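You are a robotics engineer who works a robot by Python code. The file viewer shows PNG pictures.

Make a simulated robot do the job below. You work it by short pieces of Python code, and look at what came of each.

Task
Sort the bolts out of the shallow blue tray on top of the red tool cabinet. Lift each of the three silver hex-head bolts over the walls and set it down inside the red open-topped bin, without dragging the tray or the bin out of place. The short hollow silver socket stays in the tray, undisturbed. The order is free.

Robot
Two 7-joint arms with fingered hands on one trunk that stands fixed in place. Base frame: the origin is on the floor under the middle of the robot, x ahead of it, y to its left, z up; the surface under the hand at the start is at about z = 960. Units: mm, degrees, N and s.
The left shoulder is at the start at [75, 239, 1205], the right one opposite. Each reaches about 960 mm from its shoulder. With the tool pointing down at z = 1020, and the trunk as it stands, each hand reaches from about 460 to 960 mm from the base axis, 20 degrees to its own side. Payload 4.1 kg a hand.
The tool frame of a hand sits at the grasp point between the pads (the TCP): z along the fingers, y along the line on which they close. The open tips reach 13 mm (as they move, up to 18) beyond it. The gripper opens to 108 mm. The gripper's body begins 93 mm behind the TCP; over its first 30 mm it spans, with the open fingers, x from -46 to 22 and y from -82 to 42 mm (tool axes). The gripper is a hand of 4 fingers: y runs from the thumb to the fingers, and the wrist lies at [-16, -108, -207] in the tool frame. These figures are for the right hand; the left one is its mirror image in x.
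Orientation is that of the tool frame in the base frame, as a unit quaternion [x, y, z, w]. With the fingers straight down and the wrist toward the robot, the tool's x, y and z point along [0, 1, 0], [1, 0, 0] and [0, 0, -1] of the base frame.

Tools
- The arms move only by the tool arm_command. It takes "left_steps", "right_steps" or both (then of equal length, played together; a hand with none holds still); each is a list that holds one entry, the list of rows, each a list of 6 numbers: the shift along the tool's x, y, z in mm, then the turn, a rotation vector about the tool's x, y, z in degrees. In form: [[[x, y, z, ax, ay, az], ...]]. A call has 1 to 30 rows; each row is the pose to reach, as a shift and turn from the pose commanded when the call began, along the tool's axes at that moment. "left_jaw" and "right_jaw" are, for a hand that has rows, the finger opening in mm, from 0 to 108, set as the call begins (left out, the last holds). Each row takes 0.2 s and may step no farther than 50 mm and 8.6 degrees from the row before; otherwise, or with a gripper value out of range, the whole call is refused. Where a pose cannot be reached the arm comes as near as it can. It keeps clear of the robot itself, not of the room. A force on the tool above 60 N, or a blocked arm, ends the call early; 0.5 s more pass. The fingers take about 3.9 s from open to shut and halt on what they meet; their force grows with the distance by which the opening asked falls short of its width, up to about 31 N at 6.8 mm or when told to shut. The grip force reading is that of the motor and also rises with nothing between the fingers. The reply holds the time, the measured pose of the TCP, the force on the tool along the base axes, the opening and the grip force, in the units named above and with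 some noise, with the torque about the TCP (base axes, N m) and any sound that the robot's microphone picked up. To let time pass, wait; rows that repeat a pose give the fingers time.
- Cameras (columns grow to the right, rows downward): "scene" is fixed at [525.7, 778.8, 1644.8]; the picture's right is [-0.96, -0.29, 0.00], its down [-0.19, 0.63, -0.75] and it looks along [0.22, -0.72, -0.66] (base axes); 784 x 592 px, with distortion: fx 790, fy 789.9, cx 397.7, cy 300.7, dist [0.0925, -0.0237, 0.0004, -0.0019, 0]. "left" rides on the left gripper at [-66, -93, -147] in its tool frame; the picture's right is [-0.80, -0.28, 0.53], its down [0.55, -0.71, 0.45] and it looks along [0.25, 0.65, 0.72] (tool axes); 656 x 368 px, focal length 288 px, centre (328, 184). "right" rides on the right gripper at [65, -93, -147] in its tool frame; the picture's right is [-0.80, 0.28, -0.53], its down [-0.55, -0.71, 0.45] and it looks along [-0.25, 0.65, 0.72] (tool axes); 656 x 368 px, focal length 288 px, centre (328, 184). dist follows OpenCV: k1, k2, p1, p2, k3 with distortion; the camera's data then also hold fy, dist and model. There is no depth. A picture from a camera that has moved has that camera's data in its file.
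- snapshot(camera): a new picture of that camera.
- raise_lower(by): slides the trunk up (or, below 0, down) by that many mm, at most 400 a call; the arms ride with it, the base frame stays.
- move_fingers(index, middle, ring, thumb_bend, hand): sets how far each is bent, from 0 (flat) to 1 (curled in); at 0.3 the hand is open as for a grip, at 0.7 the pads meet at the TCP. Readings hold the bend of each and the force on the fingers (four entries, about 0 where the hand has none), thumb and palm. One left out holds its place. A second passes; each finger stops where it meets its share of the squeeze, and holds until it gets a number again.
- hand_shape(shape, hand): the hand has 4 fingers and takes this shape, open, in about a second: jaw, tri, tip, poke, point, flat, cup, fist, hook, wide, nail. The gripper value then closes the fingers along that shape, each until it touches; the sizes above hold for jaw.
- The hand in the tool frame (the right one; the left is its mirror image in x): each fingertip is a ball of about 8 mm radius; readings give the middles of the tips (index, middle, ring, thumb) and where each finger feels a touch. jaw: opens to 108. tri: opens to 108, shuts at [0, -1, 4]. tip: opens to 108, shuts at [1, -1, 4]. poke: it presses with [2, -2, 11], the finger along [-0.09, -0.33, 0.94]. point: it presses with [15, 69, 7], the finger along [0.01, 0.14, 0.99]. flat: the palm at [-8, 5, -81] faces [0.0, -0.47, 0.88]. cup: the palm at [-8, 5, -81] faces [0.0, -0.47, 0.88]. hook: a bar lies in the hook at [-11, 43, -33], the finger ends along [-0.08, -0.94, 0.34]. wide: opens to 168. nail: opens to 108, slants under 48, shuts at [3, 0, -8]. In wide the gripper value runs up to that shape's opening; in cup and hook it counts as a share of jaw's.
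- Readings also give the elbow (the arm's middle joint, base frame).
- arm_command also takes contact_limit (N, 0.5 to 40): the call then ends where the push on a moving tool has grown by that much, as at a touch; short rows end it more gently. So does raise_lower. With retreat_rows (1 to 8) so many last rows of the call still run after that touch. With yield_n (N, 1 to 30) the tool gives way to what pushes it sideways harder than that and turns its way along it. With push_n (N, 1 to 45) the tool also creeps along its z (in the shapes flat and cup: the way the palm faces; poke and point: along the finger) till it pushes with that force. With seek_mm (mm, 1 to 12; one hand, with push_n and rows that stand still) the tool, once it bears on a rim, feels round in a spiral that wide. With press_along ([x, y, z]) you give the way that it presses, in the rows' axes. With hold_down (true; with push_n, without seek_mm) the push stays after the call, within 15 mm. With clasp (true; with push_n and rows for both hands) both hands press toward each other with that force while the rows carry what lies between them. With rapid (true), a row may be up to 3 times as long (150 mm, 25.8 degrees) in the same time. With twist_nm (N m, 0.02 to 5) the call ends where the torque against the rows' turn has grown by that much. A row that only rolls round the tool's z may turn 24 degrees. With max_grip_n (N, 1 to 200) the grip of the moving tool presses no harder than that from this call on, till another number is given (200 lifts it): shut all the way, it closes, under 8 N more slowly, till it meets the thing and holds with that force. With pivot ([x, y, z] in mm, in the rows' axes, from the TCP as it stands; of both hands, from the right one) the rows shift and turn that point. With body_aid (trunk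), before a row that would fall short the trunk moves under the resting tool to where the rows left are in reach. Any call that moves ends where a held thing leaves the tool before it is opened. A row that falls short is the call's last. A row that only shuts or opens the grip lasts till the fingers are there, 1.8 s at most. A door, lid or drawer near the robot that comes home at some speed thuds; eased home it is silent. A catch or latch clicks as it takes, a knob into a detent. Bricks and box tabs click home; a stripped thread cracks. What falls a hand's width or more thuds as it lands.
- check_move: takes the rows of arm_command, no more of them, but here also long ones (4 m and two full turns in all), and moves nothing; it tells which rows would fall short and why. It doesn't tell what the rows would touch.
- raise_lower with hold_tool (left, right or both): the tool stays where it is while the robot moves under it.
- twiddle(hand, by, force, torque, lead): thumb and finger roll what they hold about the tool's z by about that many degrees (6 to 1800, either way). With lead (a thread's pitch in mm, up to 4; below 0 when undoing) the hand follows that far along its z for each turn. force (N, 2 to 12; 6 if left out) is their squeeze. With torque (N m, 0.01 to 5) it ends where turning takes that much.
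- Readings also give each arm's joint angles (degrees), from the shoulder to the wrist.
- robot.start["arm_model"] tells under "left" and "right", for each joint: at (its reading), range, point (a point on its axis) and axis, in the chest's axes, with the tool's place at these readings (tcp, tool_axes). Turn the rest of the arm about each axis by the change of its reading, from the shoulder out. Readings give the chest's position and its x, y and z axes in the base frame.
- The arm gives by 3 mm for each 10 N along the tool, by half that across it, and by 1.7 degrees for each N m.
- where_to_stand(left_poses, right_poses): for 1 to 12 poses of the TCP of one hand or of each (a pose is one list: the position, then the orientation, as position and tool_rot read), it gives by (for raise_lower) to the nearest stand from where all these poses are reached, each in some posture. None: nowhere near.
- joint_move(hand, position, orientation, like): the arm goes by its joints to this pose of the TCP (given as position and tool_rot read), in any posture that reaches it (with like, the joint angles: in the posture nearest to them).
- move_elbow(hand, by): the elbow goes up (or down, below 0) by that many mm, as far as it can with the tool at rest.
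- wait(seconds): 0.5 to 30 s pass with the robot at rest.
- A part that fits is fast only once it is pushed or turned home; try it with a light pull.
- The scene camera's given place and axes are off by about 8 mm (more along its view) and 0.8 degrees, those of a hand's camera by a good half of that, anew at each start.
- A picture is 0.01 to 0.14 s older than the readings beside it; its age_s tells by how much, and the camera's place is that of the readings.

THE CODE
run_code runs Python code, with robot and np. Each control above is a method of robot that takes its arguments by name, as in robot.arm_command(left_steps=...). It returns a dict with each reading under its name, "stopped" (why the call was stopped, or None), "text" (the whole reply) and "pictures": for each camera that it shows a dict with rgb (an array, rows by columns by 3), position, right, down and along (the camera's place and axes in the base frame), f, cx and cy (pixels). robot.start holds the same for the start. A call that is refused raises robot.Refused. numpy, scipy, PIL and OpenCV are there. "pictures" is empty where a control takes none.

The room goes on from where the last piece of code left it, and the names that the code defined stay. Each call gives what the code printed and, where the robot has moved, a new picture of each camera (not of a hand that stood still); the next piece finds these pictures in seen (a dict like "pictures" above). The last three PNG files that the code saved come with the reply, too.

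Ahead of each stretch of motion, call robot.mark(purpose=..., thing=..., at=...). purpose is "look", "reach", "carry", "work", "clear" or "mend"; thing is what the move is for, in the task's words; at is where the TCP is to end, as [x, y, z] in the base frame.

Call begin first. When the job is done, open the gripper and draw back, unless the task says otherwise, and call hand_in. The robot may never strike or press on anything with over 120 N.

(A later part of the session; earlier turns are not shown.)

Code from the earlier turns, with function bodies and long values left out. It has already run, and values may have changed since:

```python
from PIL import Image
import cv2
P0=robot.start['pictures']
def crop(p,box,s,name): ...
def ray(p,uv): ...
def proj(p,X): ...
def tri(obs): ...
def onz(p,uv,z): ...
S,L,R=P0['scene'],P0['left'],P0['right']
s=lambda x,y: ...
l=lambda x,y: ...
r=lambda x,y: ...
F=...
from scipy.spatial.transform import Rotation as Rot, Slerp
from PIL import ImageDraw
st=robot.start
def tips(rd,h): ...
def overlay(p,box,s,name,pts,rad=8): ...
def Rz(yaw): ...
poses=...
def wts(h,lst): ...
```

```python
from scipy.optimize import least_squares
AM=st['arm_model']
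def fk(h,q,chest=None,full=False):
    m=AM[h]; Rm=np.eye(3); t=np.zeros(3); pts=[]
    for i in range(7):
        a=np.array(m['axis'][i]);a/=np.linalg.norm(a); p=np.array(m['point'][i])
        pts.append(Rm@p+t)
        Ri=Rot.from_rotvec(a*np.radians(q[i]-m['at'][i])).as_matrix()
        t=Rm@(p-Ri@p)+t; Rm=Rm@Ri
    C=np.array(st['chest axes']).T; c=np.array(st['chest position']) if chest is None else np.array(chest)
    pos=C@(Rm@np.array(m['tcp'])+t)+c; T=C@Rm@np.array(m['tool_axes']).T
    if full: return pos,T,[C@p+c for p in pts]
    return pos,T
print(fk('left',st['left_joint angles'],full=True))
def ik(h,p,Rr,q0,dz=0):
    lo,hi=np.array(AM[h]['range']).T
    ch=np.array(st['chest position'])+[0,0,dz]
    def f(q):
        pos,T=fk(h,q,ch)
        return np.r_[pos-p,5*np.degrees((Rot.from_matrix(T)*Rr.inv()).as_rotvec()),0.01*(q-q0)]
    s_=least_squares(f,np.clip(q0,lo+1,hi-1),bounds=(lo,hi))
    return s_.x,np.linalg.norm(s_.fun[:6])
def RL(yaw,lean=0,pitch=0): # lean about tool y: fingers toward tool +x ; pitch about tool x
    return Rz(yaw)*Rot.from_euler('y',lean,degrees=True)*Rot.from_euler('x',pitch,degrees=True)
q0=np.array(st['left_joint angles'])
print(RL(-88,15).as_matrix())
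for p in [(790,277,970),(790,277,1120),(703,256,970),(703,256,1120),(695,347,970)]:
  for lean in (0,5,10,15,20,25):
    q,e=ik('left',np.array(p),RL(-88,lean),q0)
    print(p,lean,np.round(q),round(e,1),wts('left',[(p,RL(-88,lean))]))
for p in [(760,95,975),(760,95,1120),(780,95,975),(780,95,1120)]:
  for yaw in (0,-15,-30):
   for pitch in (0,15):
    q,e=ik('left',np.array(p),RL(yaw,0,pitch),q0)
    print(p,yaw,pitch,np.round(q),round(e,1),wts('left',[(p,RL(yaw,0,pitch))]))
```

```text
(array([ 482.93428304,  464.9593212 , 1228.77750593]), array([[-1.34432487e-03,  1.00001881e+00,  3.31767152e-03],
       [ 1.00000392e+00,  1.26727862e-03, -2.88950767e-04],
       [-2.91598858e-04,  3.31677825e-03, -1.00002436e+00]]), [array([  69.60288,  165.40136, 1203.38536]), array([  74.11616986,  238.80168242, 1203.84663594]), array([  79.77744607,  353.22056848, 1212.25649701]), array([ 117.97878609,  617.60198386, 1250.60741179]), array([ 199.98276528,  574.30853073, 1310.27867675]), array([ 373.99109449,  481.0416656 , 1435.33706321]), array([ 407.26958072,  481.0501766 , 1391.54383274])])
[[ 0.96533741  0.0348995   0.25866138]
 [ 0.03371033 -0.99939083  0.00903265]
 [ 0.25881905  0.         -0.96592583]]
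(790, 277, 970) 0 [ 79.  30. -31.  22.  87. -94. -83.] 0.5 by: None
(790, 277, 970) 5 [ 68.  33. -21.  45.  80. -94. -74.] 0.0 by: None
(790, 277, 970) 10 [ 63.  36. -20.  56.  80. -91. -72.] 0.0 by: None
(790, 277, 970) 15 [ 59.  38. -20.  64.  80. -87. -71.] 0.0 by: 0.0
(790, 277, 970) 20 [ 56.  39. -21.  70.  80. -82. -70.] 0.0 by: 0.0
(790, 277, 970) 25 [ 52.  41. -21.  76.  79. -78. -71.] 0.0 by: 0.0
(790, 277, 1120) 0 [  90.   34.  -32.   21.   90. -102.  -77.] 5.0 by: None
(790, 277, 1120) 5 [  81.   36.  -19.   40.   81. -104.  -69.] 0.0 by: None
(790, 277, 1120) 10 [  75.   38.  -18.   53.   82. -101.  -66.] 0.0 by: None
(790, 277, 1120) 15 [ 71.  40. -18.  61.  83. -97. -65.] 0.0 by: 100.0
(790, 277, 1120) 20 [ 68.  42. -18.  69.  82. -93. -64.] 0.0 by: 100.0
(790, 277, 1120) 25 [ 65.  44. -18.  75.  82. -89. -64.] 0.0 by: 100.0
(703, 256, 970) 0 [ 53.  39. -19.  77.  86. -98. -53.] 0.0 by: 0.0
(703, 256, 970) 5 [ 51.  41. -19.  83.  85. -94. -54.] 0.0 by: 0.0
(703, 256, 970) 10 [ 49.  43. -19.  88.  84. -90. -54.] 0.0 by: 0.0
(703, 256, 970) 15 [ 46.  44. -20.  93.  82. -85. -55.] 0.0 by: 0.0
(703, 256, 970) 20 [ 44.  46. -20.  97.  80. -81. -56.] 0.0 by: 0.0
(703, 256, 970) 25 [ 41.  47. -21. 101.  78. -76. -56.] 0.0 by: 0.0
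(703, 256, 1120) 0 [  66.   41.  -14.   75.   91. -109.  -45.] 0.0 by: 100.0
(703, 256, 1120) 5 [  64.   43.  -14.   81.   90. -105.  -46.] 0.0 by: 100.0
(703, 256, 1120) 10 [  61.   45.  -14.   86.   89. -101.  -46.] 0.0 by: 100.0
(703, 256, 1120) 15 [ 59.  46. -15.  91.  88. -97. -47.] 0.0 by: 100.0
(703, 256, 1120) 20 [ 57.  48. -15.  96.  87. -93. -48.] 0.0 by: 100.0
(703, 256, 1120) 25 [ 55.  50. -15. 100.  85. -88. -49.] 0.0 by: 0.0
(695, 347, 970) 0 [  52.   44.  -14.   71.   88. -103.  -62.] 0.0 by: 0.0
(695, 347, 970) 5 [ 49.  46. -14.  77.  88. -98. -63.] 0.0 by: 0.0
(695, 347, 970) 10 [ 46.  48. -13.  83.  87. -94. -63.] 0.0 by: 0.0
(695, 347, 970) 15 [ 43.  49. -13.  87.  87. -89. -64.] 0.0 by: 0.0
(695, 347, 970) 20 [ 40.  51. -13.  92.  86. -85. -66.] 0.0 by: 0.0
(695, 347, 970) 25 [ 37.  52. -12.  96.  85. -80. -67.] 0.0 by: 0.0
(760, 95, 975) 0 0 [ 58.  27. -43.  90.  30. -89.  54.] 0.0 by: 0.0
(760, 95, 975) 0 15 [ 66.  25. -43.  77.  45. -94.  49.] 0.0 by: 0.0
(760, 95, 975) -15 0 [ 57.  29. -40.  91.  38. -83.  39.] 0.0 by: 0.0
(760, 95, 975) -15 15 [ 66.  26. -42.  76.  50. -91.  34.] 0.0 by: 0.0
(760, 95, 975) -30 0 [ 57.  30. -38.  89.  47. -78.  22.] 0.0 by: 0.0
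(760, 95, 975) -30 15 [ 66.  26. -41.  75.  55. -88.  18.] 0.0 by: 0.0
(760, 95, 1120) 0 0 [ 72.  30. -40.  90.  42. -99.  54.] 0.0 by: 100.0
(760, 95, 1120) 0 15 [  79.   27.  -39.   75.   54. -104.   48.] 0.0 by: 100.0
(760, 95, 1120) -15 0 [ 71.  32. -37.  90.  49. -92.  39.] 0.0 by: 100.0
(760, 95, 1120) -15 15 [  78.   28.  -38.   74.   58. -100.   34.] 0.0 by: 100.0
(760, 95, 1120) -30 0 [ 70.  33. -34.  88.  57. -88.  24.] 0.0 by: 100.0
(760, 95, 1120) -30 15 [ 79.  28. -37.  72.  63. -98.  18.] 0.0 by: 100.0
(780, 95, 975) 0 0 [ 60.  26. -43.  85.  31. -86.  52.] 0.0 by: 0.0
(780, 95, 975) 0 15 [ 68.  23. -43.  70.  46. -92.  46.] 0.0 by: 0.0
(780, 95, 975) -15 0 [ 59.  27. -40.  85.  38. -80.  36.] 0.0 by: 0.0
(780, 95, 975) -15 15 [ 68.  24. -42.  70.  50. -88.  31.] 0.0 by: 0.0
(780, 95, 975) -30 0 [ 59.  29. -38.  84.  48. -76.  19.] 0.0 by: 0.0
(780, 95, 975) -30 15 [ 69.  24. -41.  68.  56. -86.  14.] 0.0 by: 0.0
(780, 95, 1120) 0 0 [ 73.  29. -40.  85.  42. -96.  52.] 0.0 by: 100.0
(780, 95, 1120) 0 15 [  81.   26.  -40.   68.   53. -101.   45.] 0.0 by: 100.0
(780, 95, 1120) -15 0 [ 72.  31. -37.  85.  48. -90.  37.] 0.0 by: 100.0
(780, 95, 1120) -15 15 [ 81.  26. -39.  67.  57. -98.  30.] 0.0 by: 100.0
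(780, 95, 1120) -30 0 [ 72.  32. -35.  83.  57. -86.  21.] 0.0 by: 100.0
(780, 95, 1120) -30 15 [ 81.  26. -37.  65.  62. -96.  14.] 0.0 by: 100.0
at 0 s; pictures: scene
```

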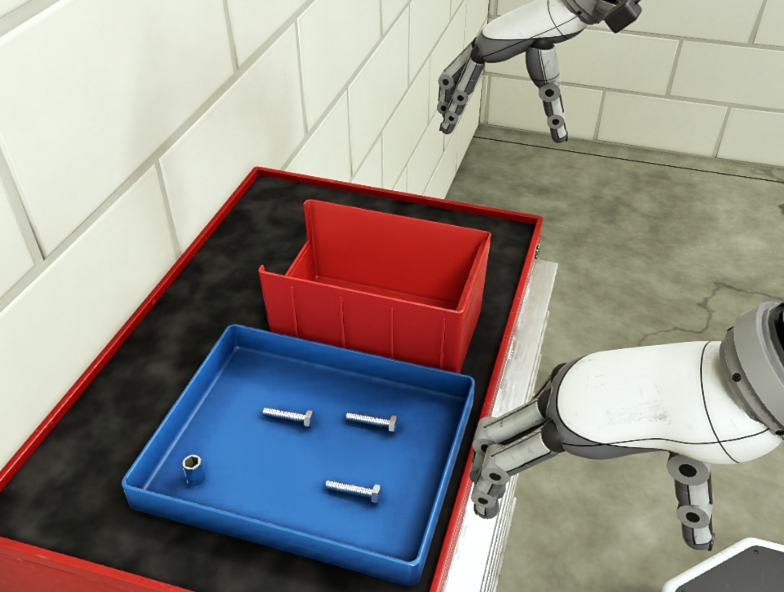

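```python
cmd={'left':(np.array(st['left_position']),Rot.from_quat(st['left_tool_rot'])),'right':(np.array(st['right_position']),Rot.from_quat(st['right_tool_rot']))}
def rows(h,poses):
    p0,R0=cmd[h]
    return [[float(v) for v in np.r_[R0.inv().apply(np.array(p,float)-p0),np.degrees((R0.inv()*Rr).as_rotvec())]] for p,Rr in poses]
for nm,p,lean in [('C',(695,347),0),('B',(703,256),0),('A',(790,277),0),('A',(790,277),6),('A',(790,277),12)]:
    path=[((*p,1040),RL(-88,lean)),((*p,966),RL(-88,lean)),((p[0]-10,p[1],1120),RL(-80,lean)),((770,95,1125),RL(-10)),((770,95,970),RL(-10))]
    rp=[((560,-230,1207),Rz(0))]*len(path)
    o=robot.check_move(left_steps=[rows('left',path)],right_steps=[rows('right',rp)])
    print(nm,lean,o['text'])
```

```text
C 0 every row is in reach
left fingertips at the last pose, as now bent (base frame): [[828.0, 76.0, 967.0], [831.0, 94.0, 967.0], [835.0, 112.0, 971.0], [710.0, 113.0, 968.0]]
right fingertips at the last pose, as now bent (base frame): [[620.0, -222.0, 1204.0], [621.0, -241.0, 1204.0], [621.0, -259.0, 1208.0], [498.0, -238.0, 1206.0]]
B 0 every row is in reach
left fingertips at the last pose, as now bent (base frame): [[828.0, 76.0, 967.0], [831.0, 94.0, 967.0], [835.0, 112.0, 971.0], [710.0, 113.0, 968.0]]
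right fingertips at the last pose, as now bent (base frame): [[620.0, -222.0, 1204.0], [621.0, -241.0, 1204.0], [621.0, -259.0, 1208.0], [498.0, -238.0, 1206.0]]
A 0 every row is in reach
left fingertips at the last pose, as now bent (base frame): [[828.0, 76.0, 967.0], [831.0, 94.0, 967.0], [835.0, 112.0, 971.0], [710.0, 113.0, 968.0]]
right fingertips at the last pose, as now bent (base frame): [[620.0, -222.0, 1204.0], [621.0, -241.0, 1204.0], [621.0, -259.0, 1208.0], [498.0, -238.0, 1206.0]]
A 6 every row is in reach
left fingertips at the last pose, as now bent (base frame): [[828.0, 76.0, 967.0], [831.0, 94.0, 967.0], [835.0, 112.0, 971.0], [710.0, 113.0, 968.0]]
right fingertips at the last pose, as now bent (base frame): [[620.0, -222.0, 1204.0], [621.0, -241.0, 1204.0], [621.0, -259.0, 1208.0], [498.0, -238.0, 1206.0]]
A 12 every row is in reach
left fingertips at the last pose, as now bent (base frame): [[828.0, 76.0, 967.0], [831.0, 94.0, 967.0], [835.0, 112.0, 971.0], [710.0, 113.0, 968.0]]
right fingertips at the last pose, as now bent (base frame): [[620.0, -222.0, 1204.0], [621.0, -241.0, 1204.0], [621.0, -259.0, 1208.0], [498.0, -238.0, 1206.0]]
at 0 s; pictures: scene
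```

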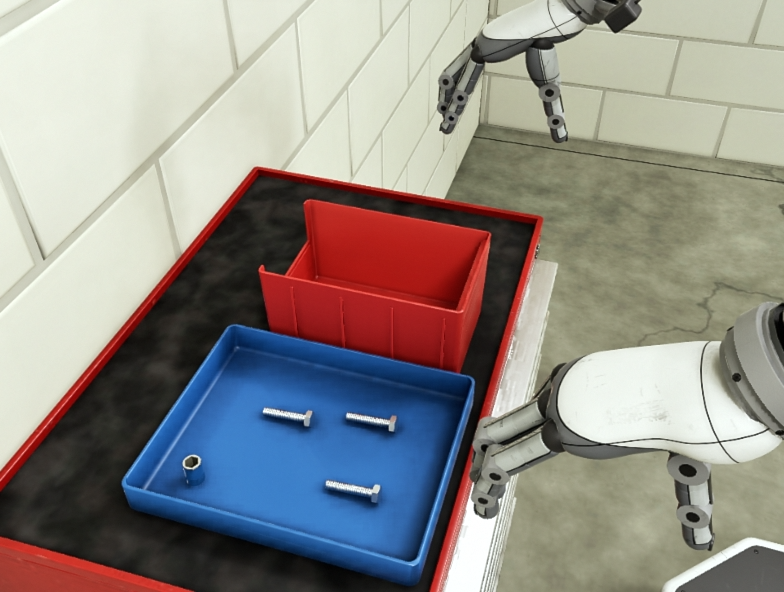

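```python
overlay(R,(260,120,420,368),4,'a.png',tips(st,'right'))
def cpx(box,s): return lambda x,y:(box[0]+x/s-.5,box[1]+y/s-.5)
sa=cpx((420,0),5); sb=cpx((450,280),4); lc=cpx((180,100),4)
s2=cpx((230,170),4); r2=cpx((30,30),4); l2=cpx((300,0),3)
for p,n in ((S,'scene'),(L,'left'),(R,'right')): p['cam']=n
tl,tr=tips(st,'left'),tips(st,'right')
KN=[(S,sa(135,642),tr[0],1.5),(S,sa(692,686),tr[3],1.5),(S,sb(150,912),tl[2],2),(S,sb(180,835),tl[1],2),(S,sb(985,1032),tl[3],2),
    (L,lc(535,330),tl[0],1.5),(L,lc(462,384),tl[1],1.5),(L,lc(378,417),tl[2],1.5)]
F.pop('cab_far_right',None)
F['bin_near_left']=[(S,s2(927,569)),(R,r2(125,610)),(L,l2(820,114))]
F['bin_near_right']=[(S,s2(1040,254)),(R,r2(793,955))]
F['bin_far_left']=[(S,s2(128,381)),(R,r2(772,122))]
F['bin_far_right']=[(S,s2(298,132)),(R,r2(1090,357))]
F['bin_floor_far_right']=[(S,s2(347,429)),(R,r2(960,541))]
F['tray_floor_far_right']=[(S,s2(29,711)),(L,l2(441,126))]
F['tray_near_right']=[(S,s2(972,832)),(L,l2(819,312))]
F['tray_far_right']=[(S,s2(10,621)),(L,l2(433,78))]
F['tray_floor_far_left']=[(R,r(362,8)),(L,l(88,303))]
def corr(p,c):
    # c: 3 shift (cam axes), 3 rot deg (cam axes)
    M=np.array([p['right'],p['down'],p['along']],float).T
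    M2=M@Rot.from_rotvec(np.radians(c[3:])).as_matrix()
    q=dict(p); q['position']=np.array(p['position'])+M@c[:3]; q['right'],q['down'],q['along']=M2.T
    return q
CI={'scene':0,'left':1,'right':2}
def BA(F,KN,extra=None):
    names=list(F); X0=np.array([tri(F[k])[0] for k in names])
    sig=np.array([[5,5,8,.5,.5,.5],[3,3,4,.35,.35,.35],[3,3,4,.35,.35,.35]])
    def f(v):
        C=v[:18].reshape(3,6); X=v[18:].reshape(-1,3); r_=[(C/sig).ravel()]
        cache={}
        def cp(p):
            if id(p) not in cache: cache[id(p)]=corr(p,C[CI[p['cam']]])
            return cache[id(p)]
        for k,x in zip(names,X):
            for p,uv in F[k]: r_.append((proj(cp(p),x)-uv)/p.get('sig',0.8))
        for p,uv,x,sg in KN: r_.append((proj(cp(p),x)-uv)/sg)
        if extra: r_.append(extra(dict(zip(names,X))))
        return np.concatenate(r_)
    s_=least_squares(f,np.r_[np.zeros(18),X0.ravel()],loss='soft_l1',f_scale=2)
    C=s_.x[:18].reshape(3,6); X=dict(zip(names,s_.x[18:].reshape(-1,3)))
    print(np.round(C,2),'rms',np.sqrt(np.mean(s_.fun**2)))
    for k in names: print(k,np.round(X[k],1),[np.round(proj(corr(p,C[CI[p['cam']]]),X[k])-uv,1).tolist() for p,uv in F[k]])
    print([np.round(proj(corr(p,C[CI[p['cam']]]),x)-uv,1).tolist() for p,uv,x,_ in KN])
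    return C,X
def extra(X):
    return np.array([X['Atip'][2]-X['Btip'][2],X['Atip'][2]-X['Ctip'][2],X['Ahead'][2]-X['Bhead'][2],X['Ahead'][2]-X['Chead'][2],X['tray_floor_far_left'][2]-X['tray_floor_far_right'][2]])
CC,XX=BA(F,KN,extra)
```

```text
[[ 0.31  0.75 -0.79 -0.13  0.39 -0.62]
 [ 3.1  -6.88 -1.83  0.14  0.24  0.08]
 [ 1.29 -1.39 -0.41  0.17  0.4   0.47]] rms 0.4312650707060677
sock [854.3 372.  996.8] [[0.1, 0.0], [-0.2, -0.0], [0.0, 0.0]]
Atip [824.7 274.2 974.2] [[-0.2, -0.2], [0.3, -0.3], [-0.4, -0.0]]
Ahead [771.7 272.7 978.5] [[0.6, 0.2], [-0.6, -0.1], [0.4, -0.2]]
Btip [735.5 253.9 974.2] [[-0.1, -0.2], [0.1, 0.3], [-0.0, -0.0]]
Bhead [682.3 252.3 978.7] [[0.5, 0.3], [-0.4, -0.1], [0.3, -0.1]]
Ctip [725.2 343.  974.5] [[-0.3, 0.0], [0.4, 0.3]]
Chead [672.7 341.4 978.4] [[0.2, 0.1], [-0.2, -0.3]]
bin_near_left [ 632.7  175.1 1087.8] [[-0.3, 0.2], [-0.1, 0.0], [0.2, -0.2]]
bin_near_right [ 633.3   31.4 1088.5] [[-0.4, -0.2], [-0.2, 0.2]]
bin_far_left [ 862.1  167.7 1088.8] [[-0.1, -0.2], [-0.2, 0.2]]
bin_far_right [ 861.9   42.  1088.9] [[0.2, 0.4], [0.4, -0.3]]
tray_near_right [ 611.6  186.8 1006.9] [[-0.1, -0.3], [-0.0, 0.3]]
tray_near_left [608.5 415.3 998.5] [[-0.0, -0.0], [0.0, 0.0]]
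tray_far_left [ 900.3  416.3 1001.2] [[-0.1, -0.2], [-0.0, 0.4]]
tray_far_right [ 899.5  187.7 1004.3] [[0.0, 0.0], [0.0, -0.0]]
bin_floor_far_right [854.4  39.7 971.5] [[-0.1, -0.1], [-0.2, 0.2]]
tray_floor_far_right [894.9 193.  973.5] [[0.0, 0.0], [-0.1, -0.1]]
tray_floor_far_left [894.8 413.  973.5] [[0.1, -0.1], [0.2, 0.2]]
[[-0.3, 0.5], [1.2, -0.6], [-0.8, 0.2], [-0.4, 1.0], [0.8, -1.1], [0.8, -0.7], [-0.3, -0.2], [0.0, -0.4]]
at 0 s; pictures: a.png
```

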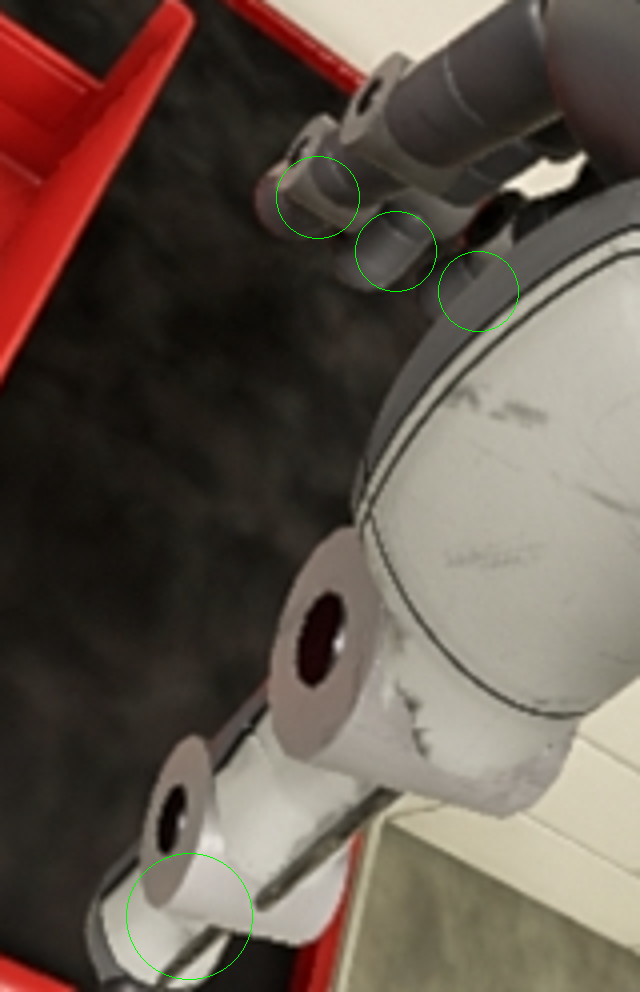

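```python
from scipy.interpolate import PchipInterpolator
def ease(n):
    t=np.arange(1,n+1)/n; a=0.25
    v=1/(1-a)
    return np.where(t<a,v*t*t/(2*a),np.where(t>1-a,1-v*(1-t)**2/(2*a),v*(t-a/2)))
def line(h,p,Rr,n):
    p0,R0=cmd[h]; sl=Slerp([0,1],Rot.concatenate([R0,Rr]))
    return [(p0+(np.array(p,float)-p0)*u,sl(min(1,u))) for u in ease(n)]
def show(o,h='left'):
    print({k:o[k] for k in o if (k.startswith(h) and 'elbow' not in k) or k in('stopped','clock') or 'sound' in k})
def go(poses,rposes=None,**kw):
    global last
    a={'left_steps':[rows('left',poses)]}
    if rposes: a['right_steps']=[rows('right',rposes)]
    o=robot.arm_command(**a,**kw); last=o
    if o['stopped'] or 'push_n' in kw:
        cmd['left']=(np.array(o['left_position']),Rot.from_quat(o['left_tool_rot']) if o['stopped'] else poses[-1][1])
    else: cmd['left']=(np.array(poses[-1][0],float),poses[-1][1])
    if rposes: cmd['right']=(np.array(rposes[-1][0],float),rposes[-1][1])
    return o
def grasp_pt(X,n):
    d=X[n+'tip']-X[n+'head']; d/=np.linalg.norm(d)
    return X[n+'head']+20*d, np.degrees(np.arctan2(d[1],d[0]))-90
gC,yC=grasp_pt(XX,'C'); print(gC,yC)
robot.mark(purpose='reach',thing='silver hex-head bolt',at=[float(gC[0]+3),float(gC[1]),972.0])
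o=robot.hand_shape(shape='nail',hand='left'); show(o)
o=go(line('left',(gC[0]+3,gC[1],1020),RL(yC),16),line('right',(620,-170,1207),cmd['right'][1],16),left_jaw=24)
print(o['text'])
```

```text
[692.63799673 342.0248579  976.89784416] -88.30383345839071
{'stopped': None, 'clock': 0.9, 'left_position': [487.4, 466.4, 1226.6], 'left_tool_rot': [0.707, 0.707, -0.002, 0.0], 'left_force': [-0.7, -0.1, 0.0], 'left_moment': [0.03, -0.03, -0.02], 'left_width': 103.8, 'left_gripper_force': 0.0, 'left_shape': 'nail', 'left_bend': [0.31, 0.9, 0.94, 0.31], 'left_finger forces': [0.1, 0.1, 0.0, 0.1, 0.0, 0.0], 'left_fingertips': [[-0.8, 60.0, 4.7], [10.1, -4.0, -46.2], [27.6, -7.4, -57.4], [7.2, -60.5, 1.7]], 'left_joint angles': [12.2, 94.0, 24.8, 125.1, 91.1, -88.6, 39.8]}
clock: 5.2
left_position: [695.0, 343.8, 1018.4]
left_tool_rot: [1.0, 0.018, 0.0, 0.001]
left_force: [-0.5, -0.6, -0.3]
left_moment: [-0.04, 0.05, 0.02]
left_width: 22.5
left_gripper_force: 0.0
left_shape: nail
left_bend: [0.7, 0.93, 0.95, 0.28]
left_finger forces: [0.0, 0.0, 0.0, 0.0, 0.0, 0.1]
left_fingertips: [[-1.4, 19.9, -7.0], [10.1, -3.6, -51.2], [27.0, -7.7, -59.1], [-0.2, -19.7, -7.9]]
left_joint angles: [57.7, 53.1, -25.3, 74.3, 100.3, -97.2, -58.4]
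left_elbow: [374.3, 482.3, 1136.7]
right_position: [620.7, -170.5, 1207.3]
right_tool_rot: [0.707, 0.707, -0.001, 0.0]
right_force: [1.2, 0.2, -0.4]
right_moment: [0.03, 0.01, 0.03]
right_width: 107.7
right_gripper_force: 0.0
right_shape: jaw
right_bend: [0.3, 0.3, 0.3, 0.3]
right_finger forces: [0.0, 0.0, 0.0, 0.0, 0.0, 0.0]
right_fingertips: [[10.0, 61.2, 4.1], [-9.8, 62.3, 4.9], [-27.3, 61.3, -0.2], [-7.9, -61.2, 2.3]]
right_joint angles: [91.3, 64.3, -55.3, 100.0, -103.4, 89.8, -125.3]
right_elbow: [371.6, -475.3, 1327.2]
left joints allow a turn about the tool's z of: [60.0, -220.0]
right joints allow a turn about the tool's z of: [150.0, -30.0]
trunk travel left (down, up): [-711.0, 229.0]
chest position: [5.9, 0.9, 1202.9]
chest axes: [[1.0, 0.0, -0.0046], [0.0, 1.0, -0.0005], [0.0046, 0.0005, 1.0]]
at 5 s; pictures: scene, right, left
```

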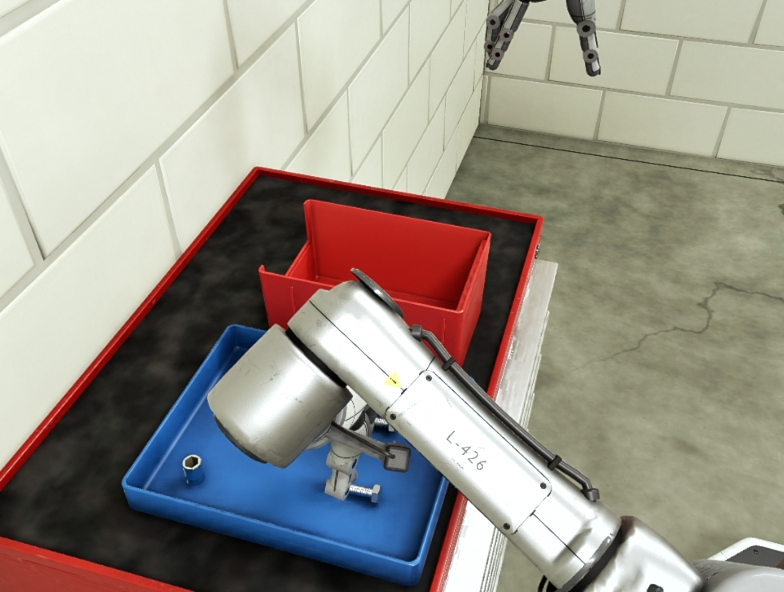

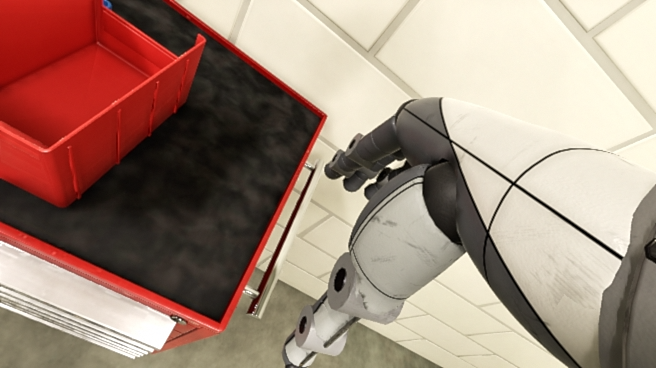

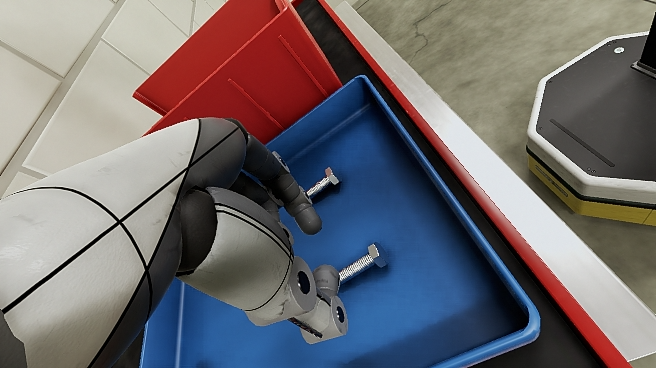

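```python
L1=seen['left']; L1['cam']='left'; S1=seen['scene']; S1['cam']='scene'; rd1=last
Lc=corr(L1,CC[1])
overlay(Lc,(270,150,420,350),6,'a.png',list(tips(last,'left')[[0,3]])+[XX['Chead'],XX['Ctip'],XX['Bhead'],gC],rad=7)
overlay(corr(S1,CC[0]),(300,410,420,520),8,'b.png',list(tips(last,'left')[[0,3]]),rad=7)
print(L1['position'],L1['along'])
```

```text
[ 626.4  433.5 1165.2] [ 0.2719 -0.6388 -0.7197]
at 5 s; pictures: a.png, b.png
```

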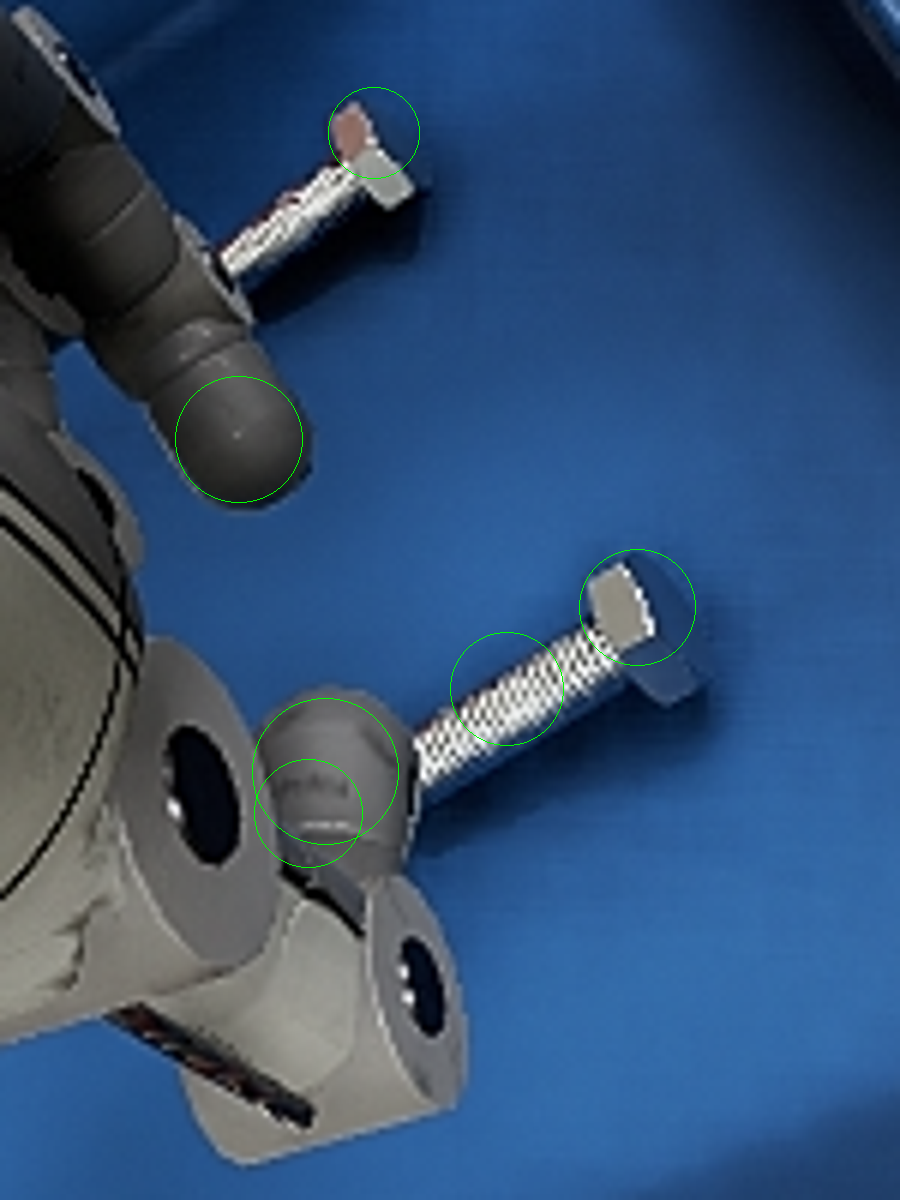

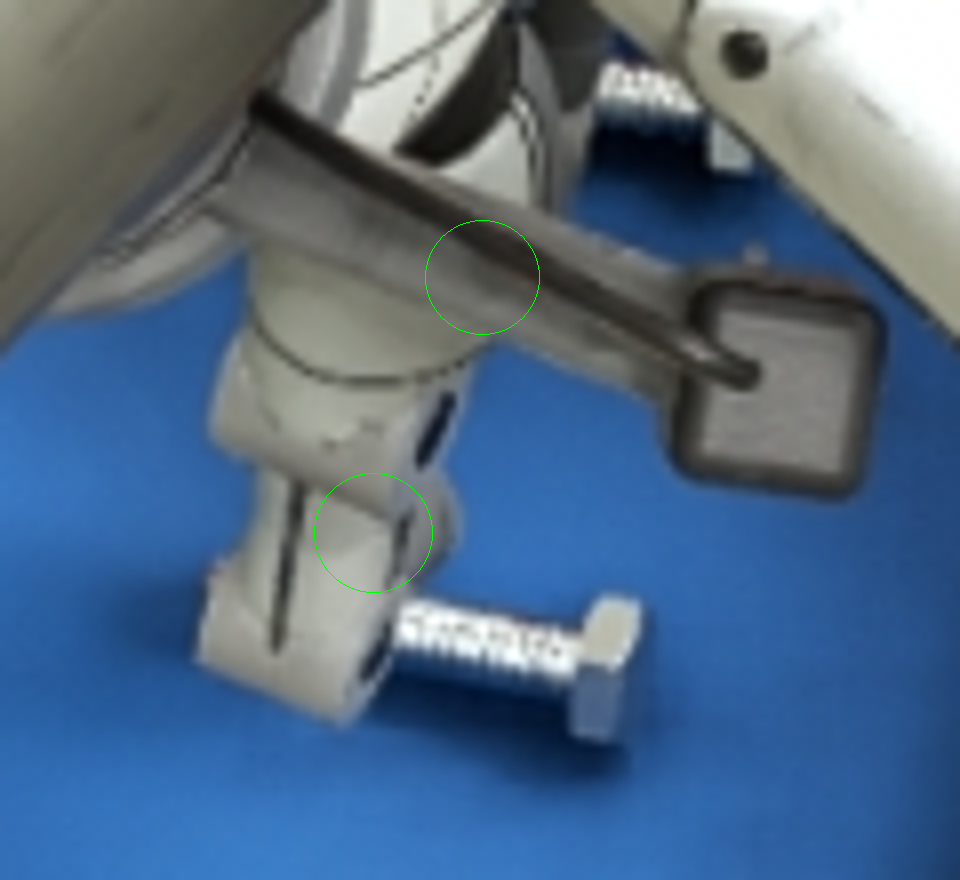

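```python
la=cpx((270,150),6)
t1=tips(rd1,'left')
KN+= [(L1,la(240,440),t1[0],0.8),(L1,la(334,768),t1[3],0.8)]
F['Chead'].append((L1,la(647,628))); F['Bhead'].append((L1,la(377,153)))
F['tray_near_right'].append((L1,(363,76)))
F['tray_near_left'].append((L1,(536,327)))
CC,XX=BA(F,KN,extra)
Lc=corr(L1,CC[1])
for z in (972,974,976): print(z,[np.round(onz(Lc,la(*u),z),1) for u in [(425,772),(608,653),(232,277),(350,178)]])
```

```text
[[ 0.65 -4.62 -6.55 -0.59  0.22 -0.37]
 [ 3.67 -7.37 -2.44  0.03 -0.08  0.18]
 [ 1.52 -1.02  0.28  0.16  0.44  0.72]] rms 0.6886404129768692
sock [858.9 373.8 994.3] [[0.1, 0.2], [-0.1, -0.2], [0.1, -0.1]]
Atip [828.9 275.4 971. ] [[-0.2, -0.1], [0.4, -0.3], [-0.4, -0.1]]
Ahead [775.2 274.  975.5] [[0.7, 0.2], [-0.6, -0.1], [0.4, -0.3]]
Btip [738.6 255.1 971. ] [[-0.1, -0.2], [0.1, 0.4], [0.0, -0.0]]
Bhead [684.8 253.5 975.9] [[0.7, -0.1], [-0.4, -0.0], [0.4, -0.1], [0.2, 0.3]]
Ctip [728.5 344.7 971.3] [[-0.2, 0.0], [0.4, 0.3]]
Chead [674.5 343.  975.4] [[1.1, -0.1], [0.1, 0.0], [-0.5, 0.5]]
bin_near_left [ 634.3  175.5 1085.8] [[-0.3, 0.0], [-0.1, 0.0], [0.2, -0.0]]
bin_near_right [ 634.8   30.7 1085. ] [[-0.4, -0.2], [-0.2, 0.3]]
bin_far_left [ 865.8  167.5 1086.7] [[-0.1, -0.2], [-0.2, 0.1]]
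bin_far_right [ 865.6   40.8 1085.9] [[0.2, 0.3], [0.3, -0.2]]
tray_near_right [613.9 185.7 999.2] [[-0.6, 1.0], [0.6, 2.0], [-2.1, -0.9]]
tray_near_left [612.1 418.1 994.6] [[-1.9, 0.6], [-0.8, -0.2], [0.4, -0.9]]
tray_far_left [905.7 418.5 999.2] [[-0.0, -0.0], [-0.0, 0.0]]
tray_far_right [ 903.8  188.5 1001.6] [[0.0, 0.1], [0.0, -0.2]]
bin_floor_far_right [858.7  38.6 966.5] [[-0.2, -0.2], [-0.2, 0.2]]
tray_floor_far_right [899.5 193.8 970.2] [[0.0, 0.1], [-0.0, -0.2]]
tray_floor_far_left [900.5 415.7 970.2] [[0.1, -0.1], [0.2, 0.2]]
[[0.8, -0.5], [1.8, -2.0], [0.6, -0.7], [0.9, 0.2], [-0.4, -3.0], [1.7, -0.6], [0.7, -0.1], [1.1, -0.3], [0.7, -0.0], [-0.6, 0.5]]
972 [array([709.6, 344.2, 972. ]), array([680.9, 341.7, 972. ]), array([717. , 254.6, 972. ]), array([691.9, 250.7, 972. ])]
974 [array([708.7, 345. , 974. ]), array([680.3, 342.6, 974. ]), array([716. , 256.4, 974. ]), array([691.2, 252.5, 974. ])]
976 [array([707.8, 345.9, 976. ]), array([679.6, 343.5, 976. ]), array([715. , 258.2, 976. ]), array([690.4, 254.3, 976. ])]
at 5 s; pictures: none, as the robot has not moved
```

```python
def sync(): cmd['left']=(np.array(last['left_position']),cmd['left'][1])
sync()
RC=cmd['left'][1]
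robot.mark(purpose='reach',thing='silver hex-head bolt',at=[695.5,343.6,968.0])
o=go(line('left',(695.5,343.6,975),RC,5)); show(o)
o=go([cmd['left']]*5,push_n=3); print(o['text'])
```

```text
{'stopped': None, 'clock': 6.5, 'left_position': [694.1, 341.6, 975.8], 'left_tool_rot': [1.0, 0.018, 0.0, 0.001], 'left_force': [-0.1, -0.2, 0.9], 'left_moment': [0.02, 0.0, 0.0], 'left_width': 22.5, 'left_gripper_force': 0.0, 'left_shape': 'nail', 'left_bend': [0.7, 0.93, 0.95, 0.28], 'left_finger forces': [0.1, 0.0, 0.0, 0.0, 0.0, 0.0], 'left_fingertips': [[-1.4, 19.9, -7.0], [10.1, -3.6, -51.2], [27.0, -7.7, -59.1], [-0.2, -19.7, -7.9]], 'left_joint angles': [54.5, 51.5, -25.9, 73.9, 98.3, -94.6, -60.9], "left joints allow a turn about the tool's z of": [110.0, -220.0]}
clock: 7.9
left_position: [696.3, 341.8, 971.1]
left_tool_rot: [1.0, 0.018, 0.0, 0.001]
left_force: [-0.2, 0.4, -0.3]
left_mean force: [0.05, -0.25, 0.09]
left_moment: [-0.01, 0.03, 0.01]
left_width: 22.5
left_gripper_force: 0.1
left_shape: nail
left_bend: [0.7, 0.93, 0.95, 0.28]
left_finger forces: [0.1, 0.0, 0.0, 0.1, 0.1, 0.1]
left_fingertips: [[-1.4, 19.9, -7.0], [10.1, -3.6, -51.2], [27.0, -7.7, -59.1], [-0.2, -19.7, -7.9]]
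left_joint angles: [54.1, 51.3, -26.0, 73.8, 98.0, -94.2, -61.3]
left_elbow: [367.8, 478.1, 1112.8]
right_position: [620.8, -170.5, 1207.3]
right_tool_rot: [0.707, 0.707, -0.001, 0.0]
right_force: [-0.4, 0.5, 0.9]
right_mean force: [0.39, -0.27, -0.04]
right_moment: [-0.01, -0.02, 0.0]
right_width: 107.7
right_gripper_force: 0.1
right_shape: jaw
right_bend: [0.3, 0.3, 0.3, 0.3]
right_finger forces: [0.0, 0.0, 0.0, 0.0, 0.1, 0.0]
right_fingertips: [[10.0, 61.2, 4.1], [-9.8, 62.3, 4.9], [-27.3, 61.3, -0.2], [-7.9, -61.2, 2.3]]
right_joint angles: [91.3, 64.3, -55.3, 100.0, -103.4, 89.8, -125.3]
right_elbow: [371.6, -475.3, 1327.2]
left joints allow a turn about the tool's z of: [110.0, -220.0]
trunk travel left (down, up): [-711.0, 229.0]
chest position: [5.9, 1.0, 1202.9]
chest axes: [[1.0, 0.0, -0.0047], [0.0, 1.0, -0.0005], [0.0047, 0.0005, 1.0]]
at 8 s; pictures: scene, left
```

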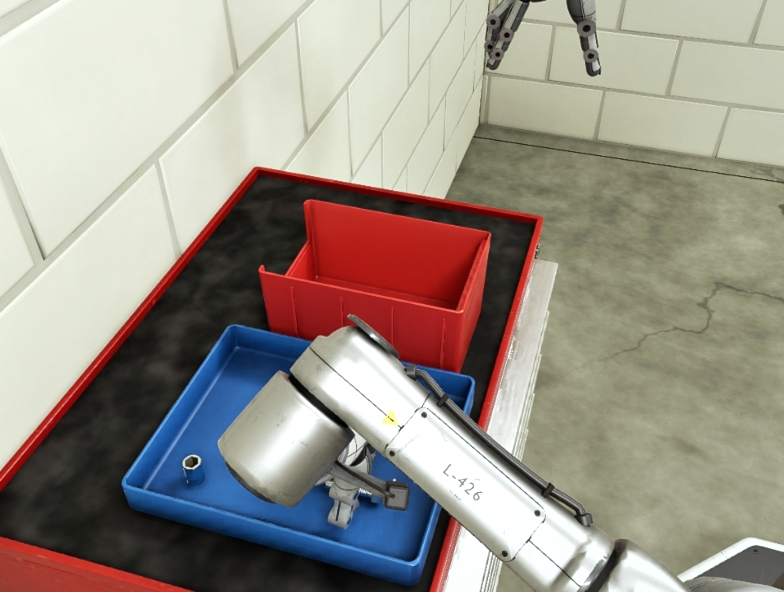

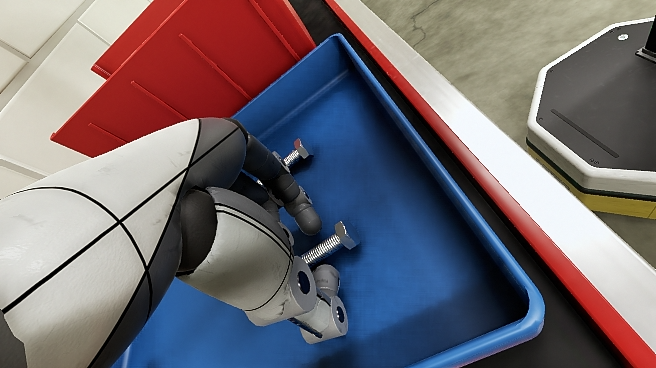

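```python
L2=seen['left']; L2['cam']='left'; rd2=last
Lc=corr(L2,CC[1]); gC,yC=grasp_pt(XX,'C')
overlay(Lc,(260,120,400,320),6,'a.png',list(tips(last,'left')[[0,3]])+[XX['Chead'],XX['Ctip'],XX['Bhead'],gC],rad=5)
print(L2['position'],gC,tips(last,'left'))
```

```text
[ 628.8  433.  1117.8] [694.47393327 343.60451857 973.86460346] [[ 695.61682223  321.87654262  978.13982346]
 [ 706.26205683  345.86350936 1022.29233649]
 [ 723.00327284  350.58484243 1030.18351516]
 [ 695.39087567  361.49579637  978.9606042 ]]
at 8 s; pictures: a.png
```

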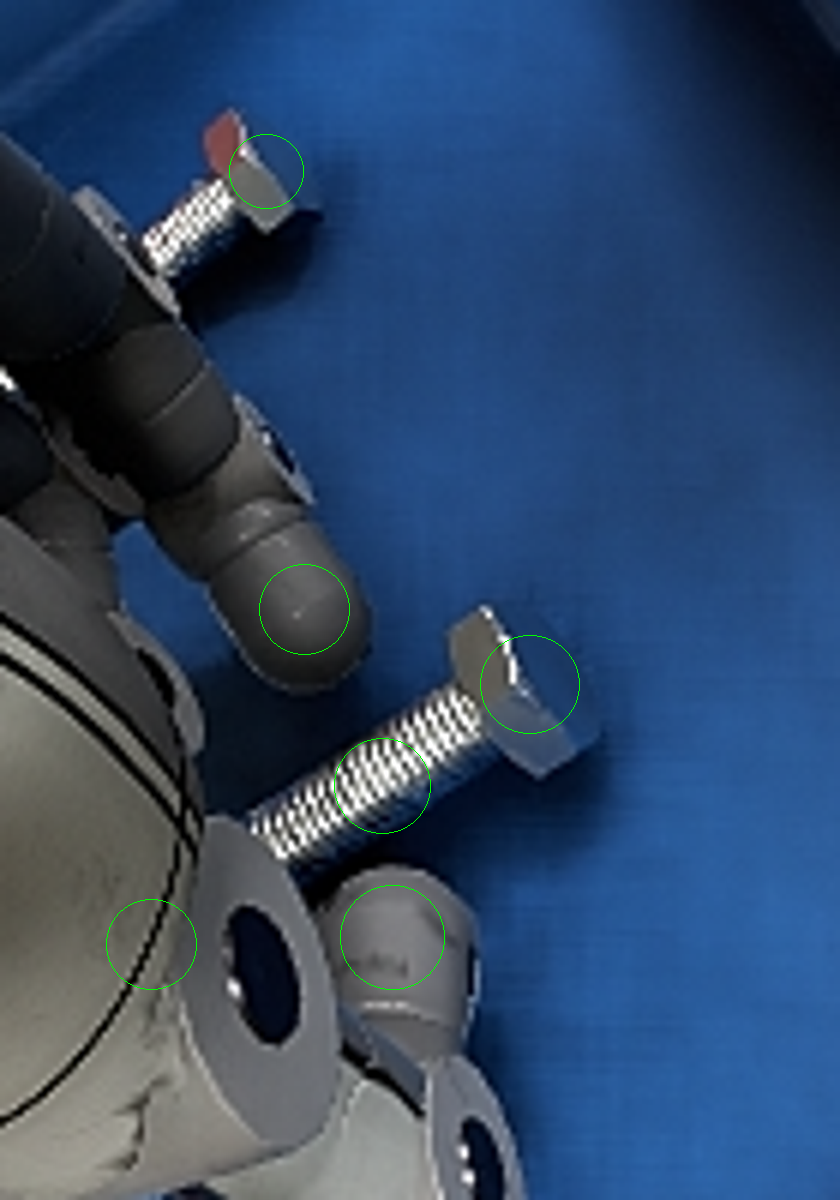

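```python
tgt=np.array([696.0,343.4,cmd['left'][0][2]-1.5])
o=go([(tgt,RC)]*7,push_n=3); show(o)
if o['left_force'][2]>1.2 or max(o['left_finger forces'])>0.8:
    o=go([cmd['left']]*4,push_n=3,left_jaw=0,max_grip_n=5); show(o)
```

```text
{'stopped': None, 'clock': 9.5, 'left_position': [695.0, 343.2, 965.1], 'left_tool_rot': [1.0, 0.018, 0.0, 0.001], 'left_force': [0.0, 0.1, 2.3], 'left_mean force': [0.32, -0.15, 1.78], 'left_moment': [-0.07, 0.02, 0.02], 'left_width': 23.0, 'left_gripper_force': 0.2, 'left_shape': 'nail', 'left_bend': [0.7, 0.93, 0.95, 0.28], 'left_finger forces': [2.7, 0.0, 0.0, 0.1, 0.1, 0.0], 'left_fingertips': [[-1.7, 19.8, -7.0], [10.1, -3.6, -51.2], [27.0, -7.7, -59.1], [-0.2, -19.7, -7.9]], 'left_touch': [[-6.2, 16.5, 1.5], None, None, None], 'left_joint angles': [53.7, 51.2, -26.0, 73.5, 97.9, -94.0, -61.8], "left joints allow a turn about the tool's z of": [110.0, -220.0]}
{'stopped': None, 'clock': 11.6, 'left_position': [695.4, 343.1, 964.7], 'left_tool_rot': [1.0, 0.018, 0.0, 0.001], 'left_force': [0.5, -0.8, 2.6], 'left_mean force': [0.32, -0.52, 2.69], 'left_moment': [-0.01, 0.0, 0.03], 'left_width': 6.2, 'left_gripper_force': 4.6, 'left_shape': 'nail', 'left_bend': [0.73, 0.99, 1.0, 0.29], 'left_finger forces': [7.6, 0.0, 0.0, 0.0, 4.8, 0.0], 'left_fingertips': [[-3.2, 11.7, -8.0], [9.0, -4.6, -60.8], [27.3, -5.8, -68.1], [-1.9, -10.7, -8.5]], 'left_touch': [[-4.8, 6.4, -5.2], None, None, [-2.1, -4.0, -8.0]], 'left_joint angles': [53.7, 51.1, -26.0, 73.5, 97.8, -93.9, -61.8], "left joints allow a turn about the tool's z of": [110.0, -220.0]}
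at 12 s; pictures: scene, left
```

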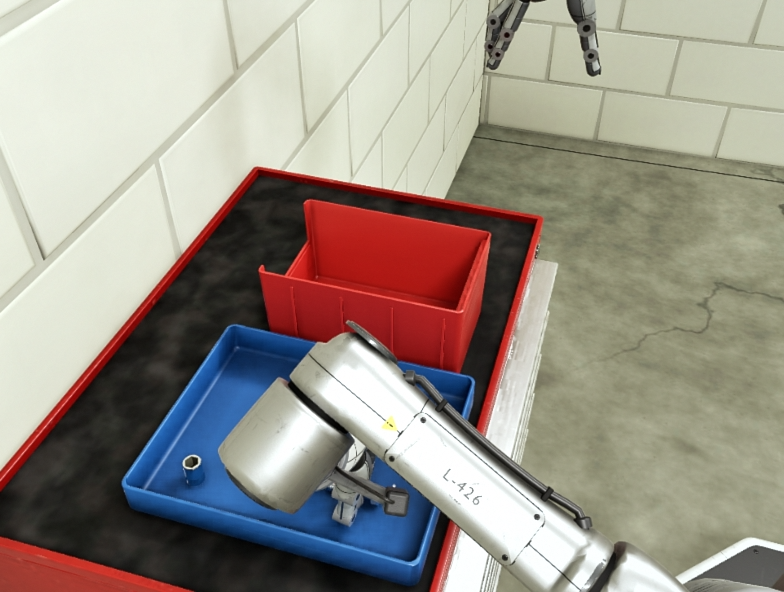

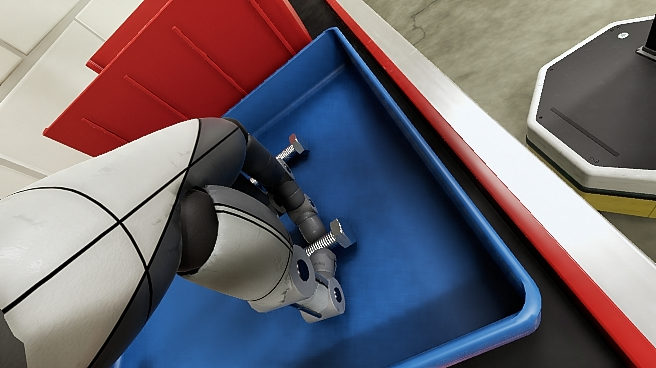

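```python
L3=seen['left']; L3['cam']='left'; rd3=last
def totool(p,rd,h,uv,xt):
    o_,d=ray(p,uv); Rr=Rot.from_quat(rd[h+'_tool_rot']); o_=Rr.inv().apply(o_-np.array(rd[h+'_position'])); d=Rr.inv().apply(d)
    return np.round(o_+d*(xt-o_[0])/d[0],1)
Sc=corr(S,CC[0])
for nm,u,xt in [('tip',(135,642),10),('DIP',(157,592),18),('PIP',(202,490),19),('MCP',(290,275),12),('thtip',(692,686),-8),('thIP',(678,609),2),('thMP',(646,465),4),('heel',(700,212),-10),('heel2',(815,160),-12),('ring',(850,122),-16),('camlow',(978,163),65)]:
    print(nm,totool(Sc,st,'right',sa(*u),xt))
overlay(corr(L3,CC[1]),(230,130,380,330),6,'a.png',list(tips(last,'left')[[0,3]]),rad=8)
```

```text
tip [10.  62.   4.8]
DIP [ 18.   55.9 -12.9]
PIP [ 19.   47.1 -38.9]
MCP [ 12.   33.1 -85.4]
thtip [ -8.  -59.7   5.1]
thIP [  2.  -54.7 -18.3]
thMP [  4.  -43.7 -50.9]
heel [-10.  -45.5 -99.3]
heel2 [ -12.   -66.1 -111.6]
ring [ -16.   -71.4 -118.2]
camlow [  65.   -98.7 -147. ]
at 12 s; pictures: a.png
```

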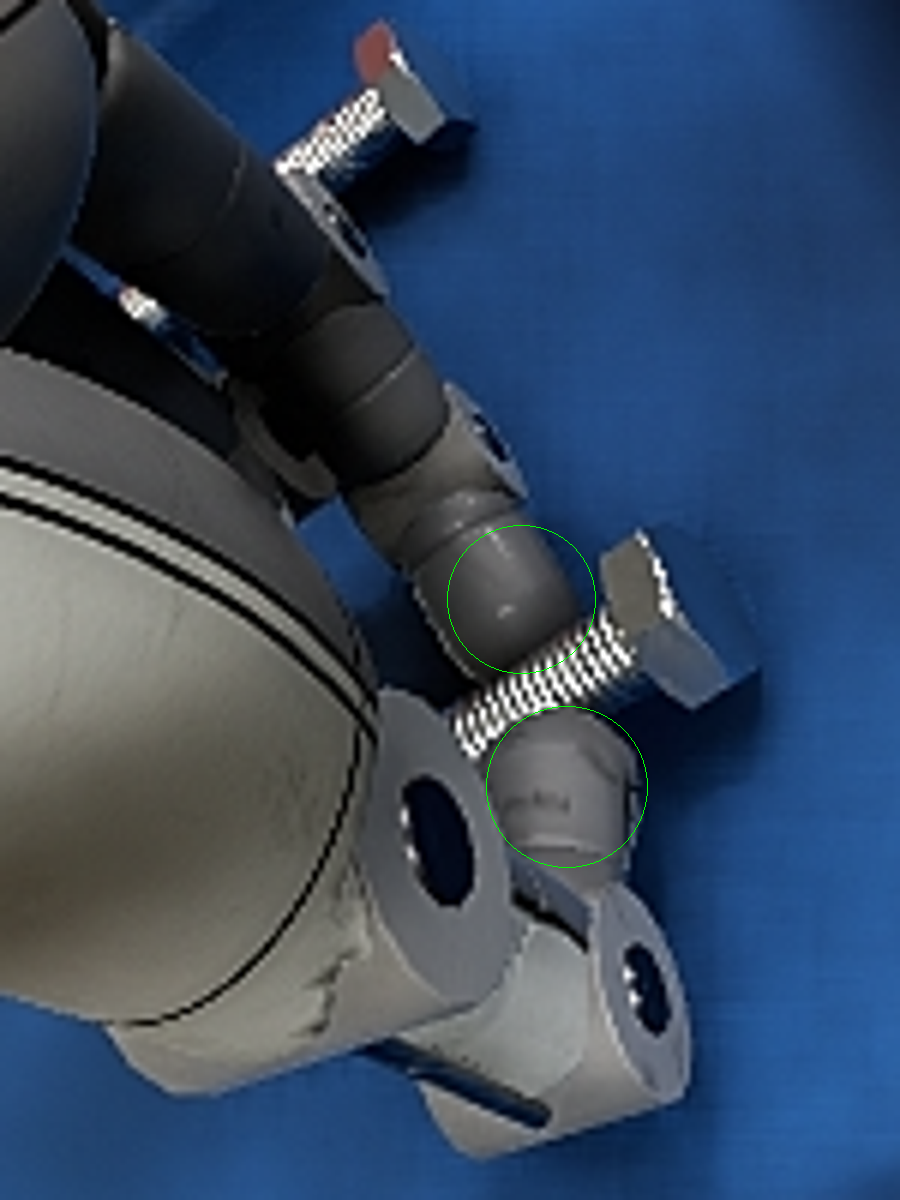

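```python
lb=cpx((230,130),6); Lc=corr(L3,CC[1])
for nm,u,xt in [('DIP',(488,437),-13),('PIP',(345,238),-17),('thIP',(645,990),-9),('thMP',(440,838),-7)]:
    print(nm,totool(Lc,rd3,'left',lb(*u),xt))
def path(keys,n):
    # keys: list of (t, x,y,z,yaw,lean,pitch); monotone smooth interpolation, at rest at both ends
    K=np.array(keys,float); K=np.vstack([np.r_[-1,K[0,1:]],K,np.r_[n+1,K[-1,1:]]])
    f=PchipInterpolator(K[:,0],K[:,1:]); V=f(np.arange(1,n+1))
    return [(v[:3],RL(*v[3:])) for v in V],V
def steps(P):
    Q=[cmd['left']]+P
    return [(round(float(np.linalg.norm(b[0]-a[0]))),round(float(np.degrees((a[1].inv()*b[1]).magnitude())),1)) for a,b in zip(Q,Q[1:])]
def carry_keys(p0,yaw0,lean0,spot,yaw1,pitch1,zend):
    x,y,z=p0; X,Y=spot
    mix=lambda a,b,u:a+(b-a)*u
    ymid=max(228,mix(y,Y,0.3))
    return [(0,x,y,z,yaw0,lean0,0),(2,x,y,z+15,yaw0,lean0,0),(4,mix(x,X,.02),y-1,z+52,mix(yaw0,yaw1,.04),lean0,0),
            (9,mix(x,X,.35),ymid,1120,mix(yaw0,yaw1,.45),lean0*.6,pitch1*.4),(13,mix(x,X,.83),Y+32,1126,mix(yaw0,yaw1,.85),lean0*.15,pitch1*.85),(17,X,Y,zend,yaw1,0,pitch1)]
yaw0=-88.3
P,V=path(carry_keys(cmd['left'][0],yaw0,0,(803,90),-12,0,1095),17)
print(np.round(V,1),steps(P))
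print(robot.check_move(left_steps=[rows('left',P+[(np.array([803,90,964.]),RL(-12))])])['text'])
```

```text
DIP [-13.   19.5 -24.2]
PIP [-17.   28.5 -49.4]
thIP [ -9.  -37.4 -20.6]
thMP [ -7. -28. -43.]
[[ 695.4  343.1  969.5  -88.3    0.     0. ]
 [ 695.4  343.1  979.7  -88.3    0.     0. ]
 [ 696.1  342.8  996.   -87.3    0.     0. ]
 [ 697.6  342.1 1016.7  -85.2    0.     0. ]
 [ 700.8  337.2 1039.4  -81.7    0.     0. ]
 [ 706.8  325.5 1065.7  -75.9    0.     0. ]
 [ 714.7  308.6 1091.   -68.9    0.     0. ]
 [ 723.7  288.6 1110.6  -61.3    0.     0. ]
 [ 733.1  267.2 1120.   -54.     0.     0. ]
 [ 745.1  234.8 1122.5  -46.1    0.     0. ]
 [ 760.1  190.4 1124.4  -37.3    0.     0. ]
 [ 774.6  148.  1125.6  -29.3    0.     0. ]
 [ 784.7  122.  1126.   -23.4    0.     0. ]
 [ 791.4  109.6 1121.2  -19.3    0.     0. ]
 [ 797.2   99.4 1110.5  -15.6    0.     0. ]
 [ 801.4   92.5 1099.8  -13.     0.     0. ]
 [ 803.    90.  1095.   -12.     0.     0. ]] [(5, 0.0), (10, 0.0), (16, 1.0), (21, 2.1), (23, 3.6), (29, 5.7), (31, 7.1), (29, 7.6), (25, 7.3), (35, 7.9), (47, 8.8), (45, 8.1), (28, 5.8), (15, 4.1), (16, 3.7), (13, 2.6), (6, 1.0)]
every row is in reach
left fingertips at the last pose, as now bent (base frame): [[813.0, 85.0, 970.0], [801.0, 100.0, 1023.0], [803.0, 118.0, 1030.0], [793.0, 91.0, 971.0]]
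at 12 s; pictures: scene
```

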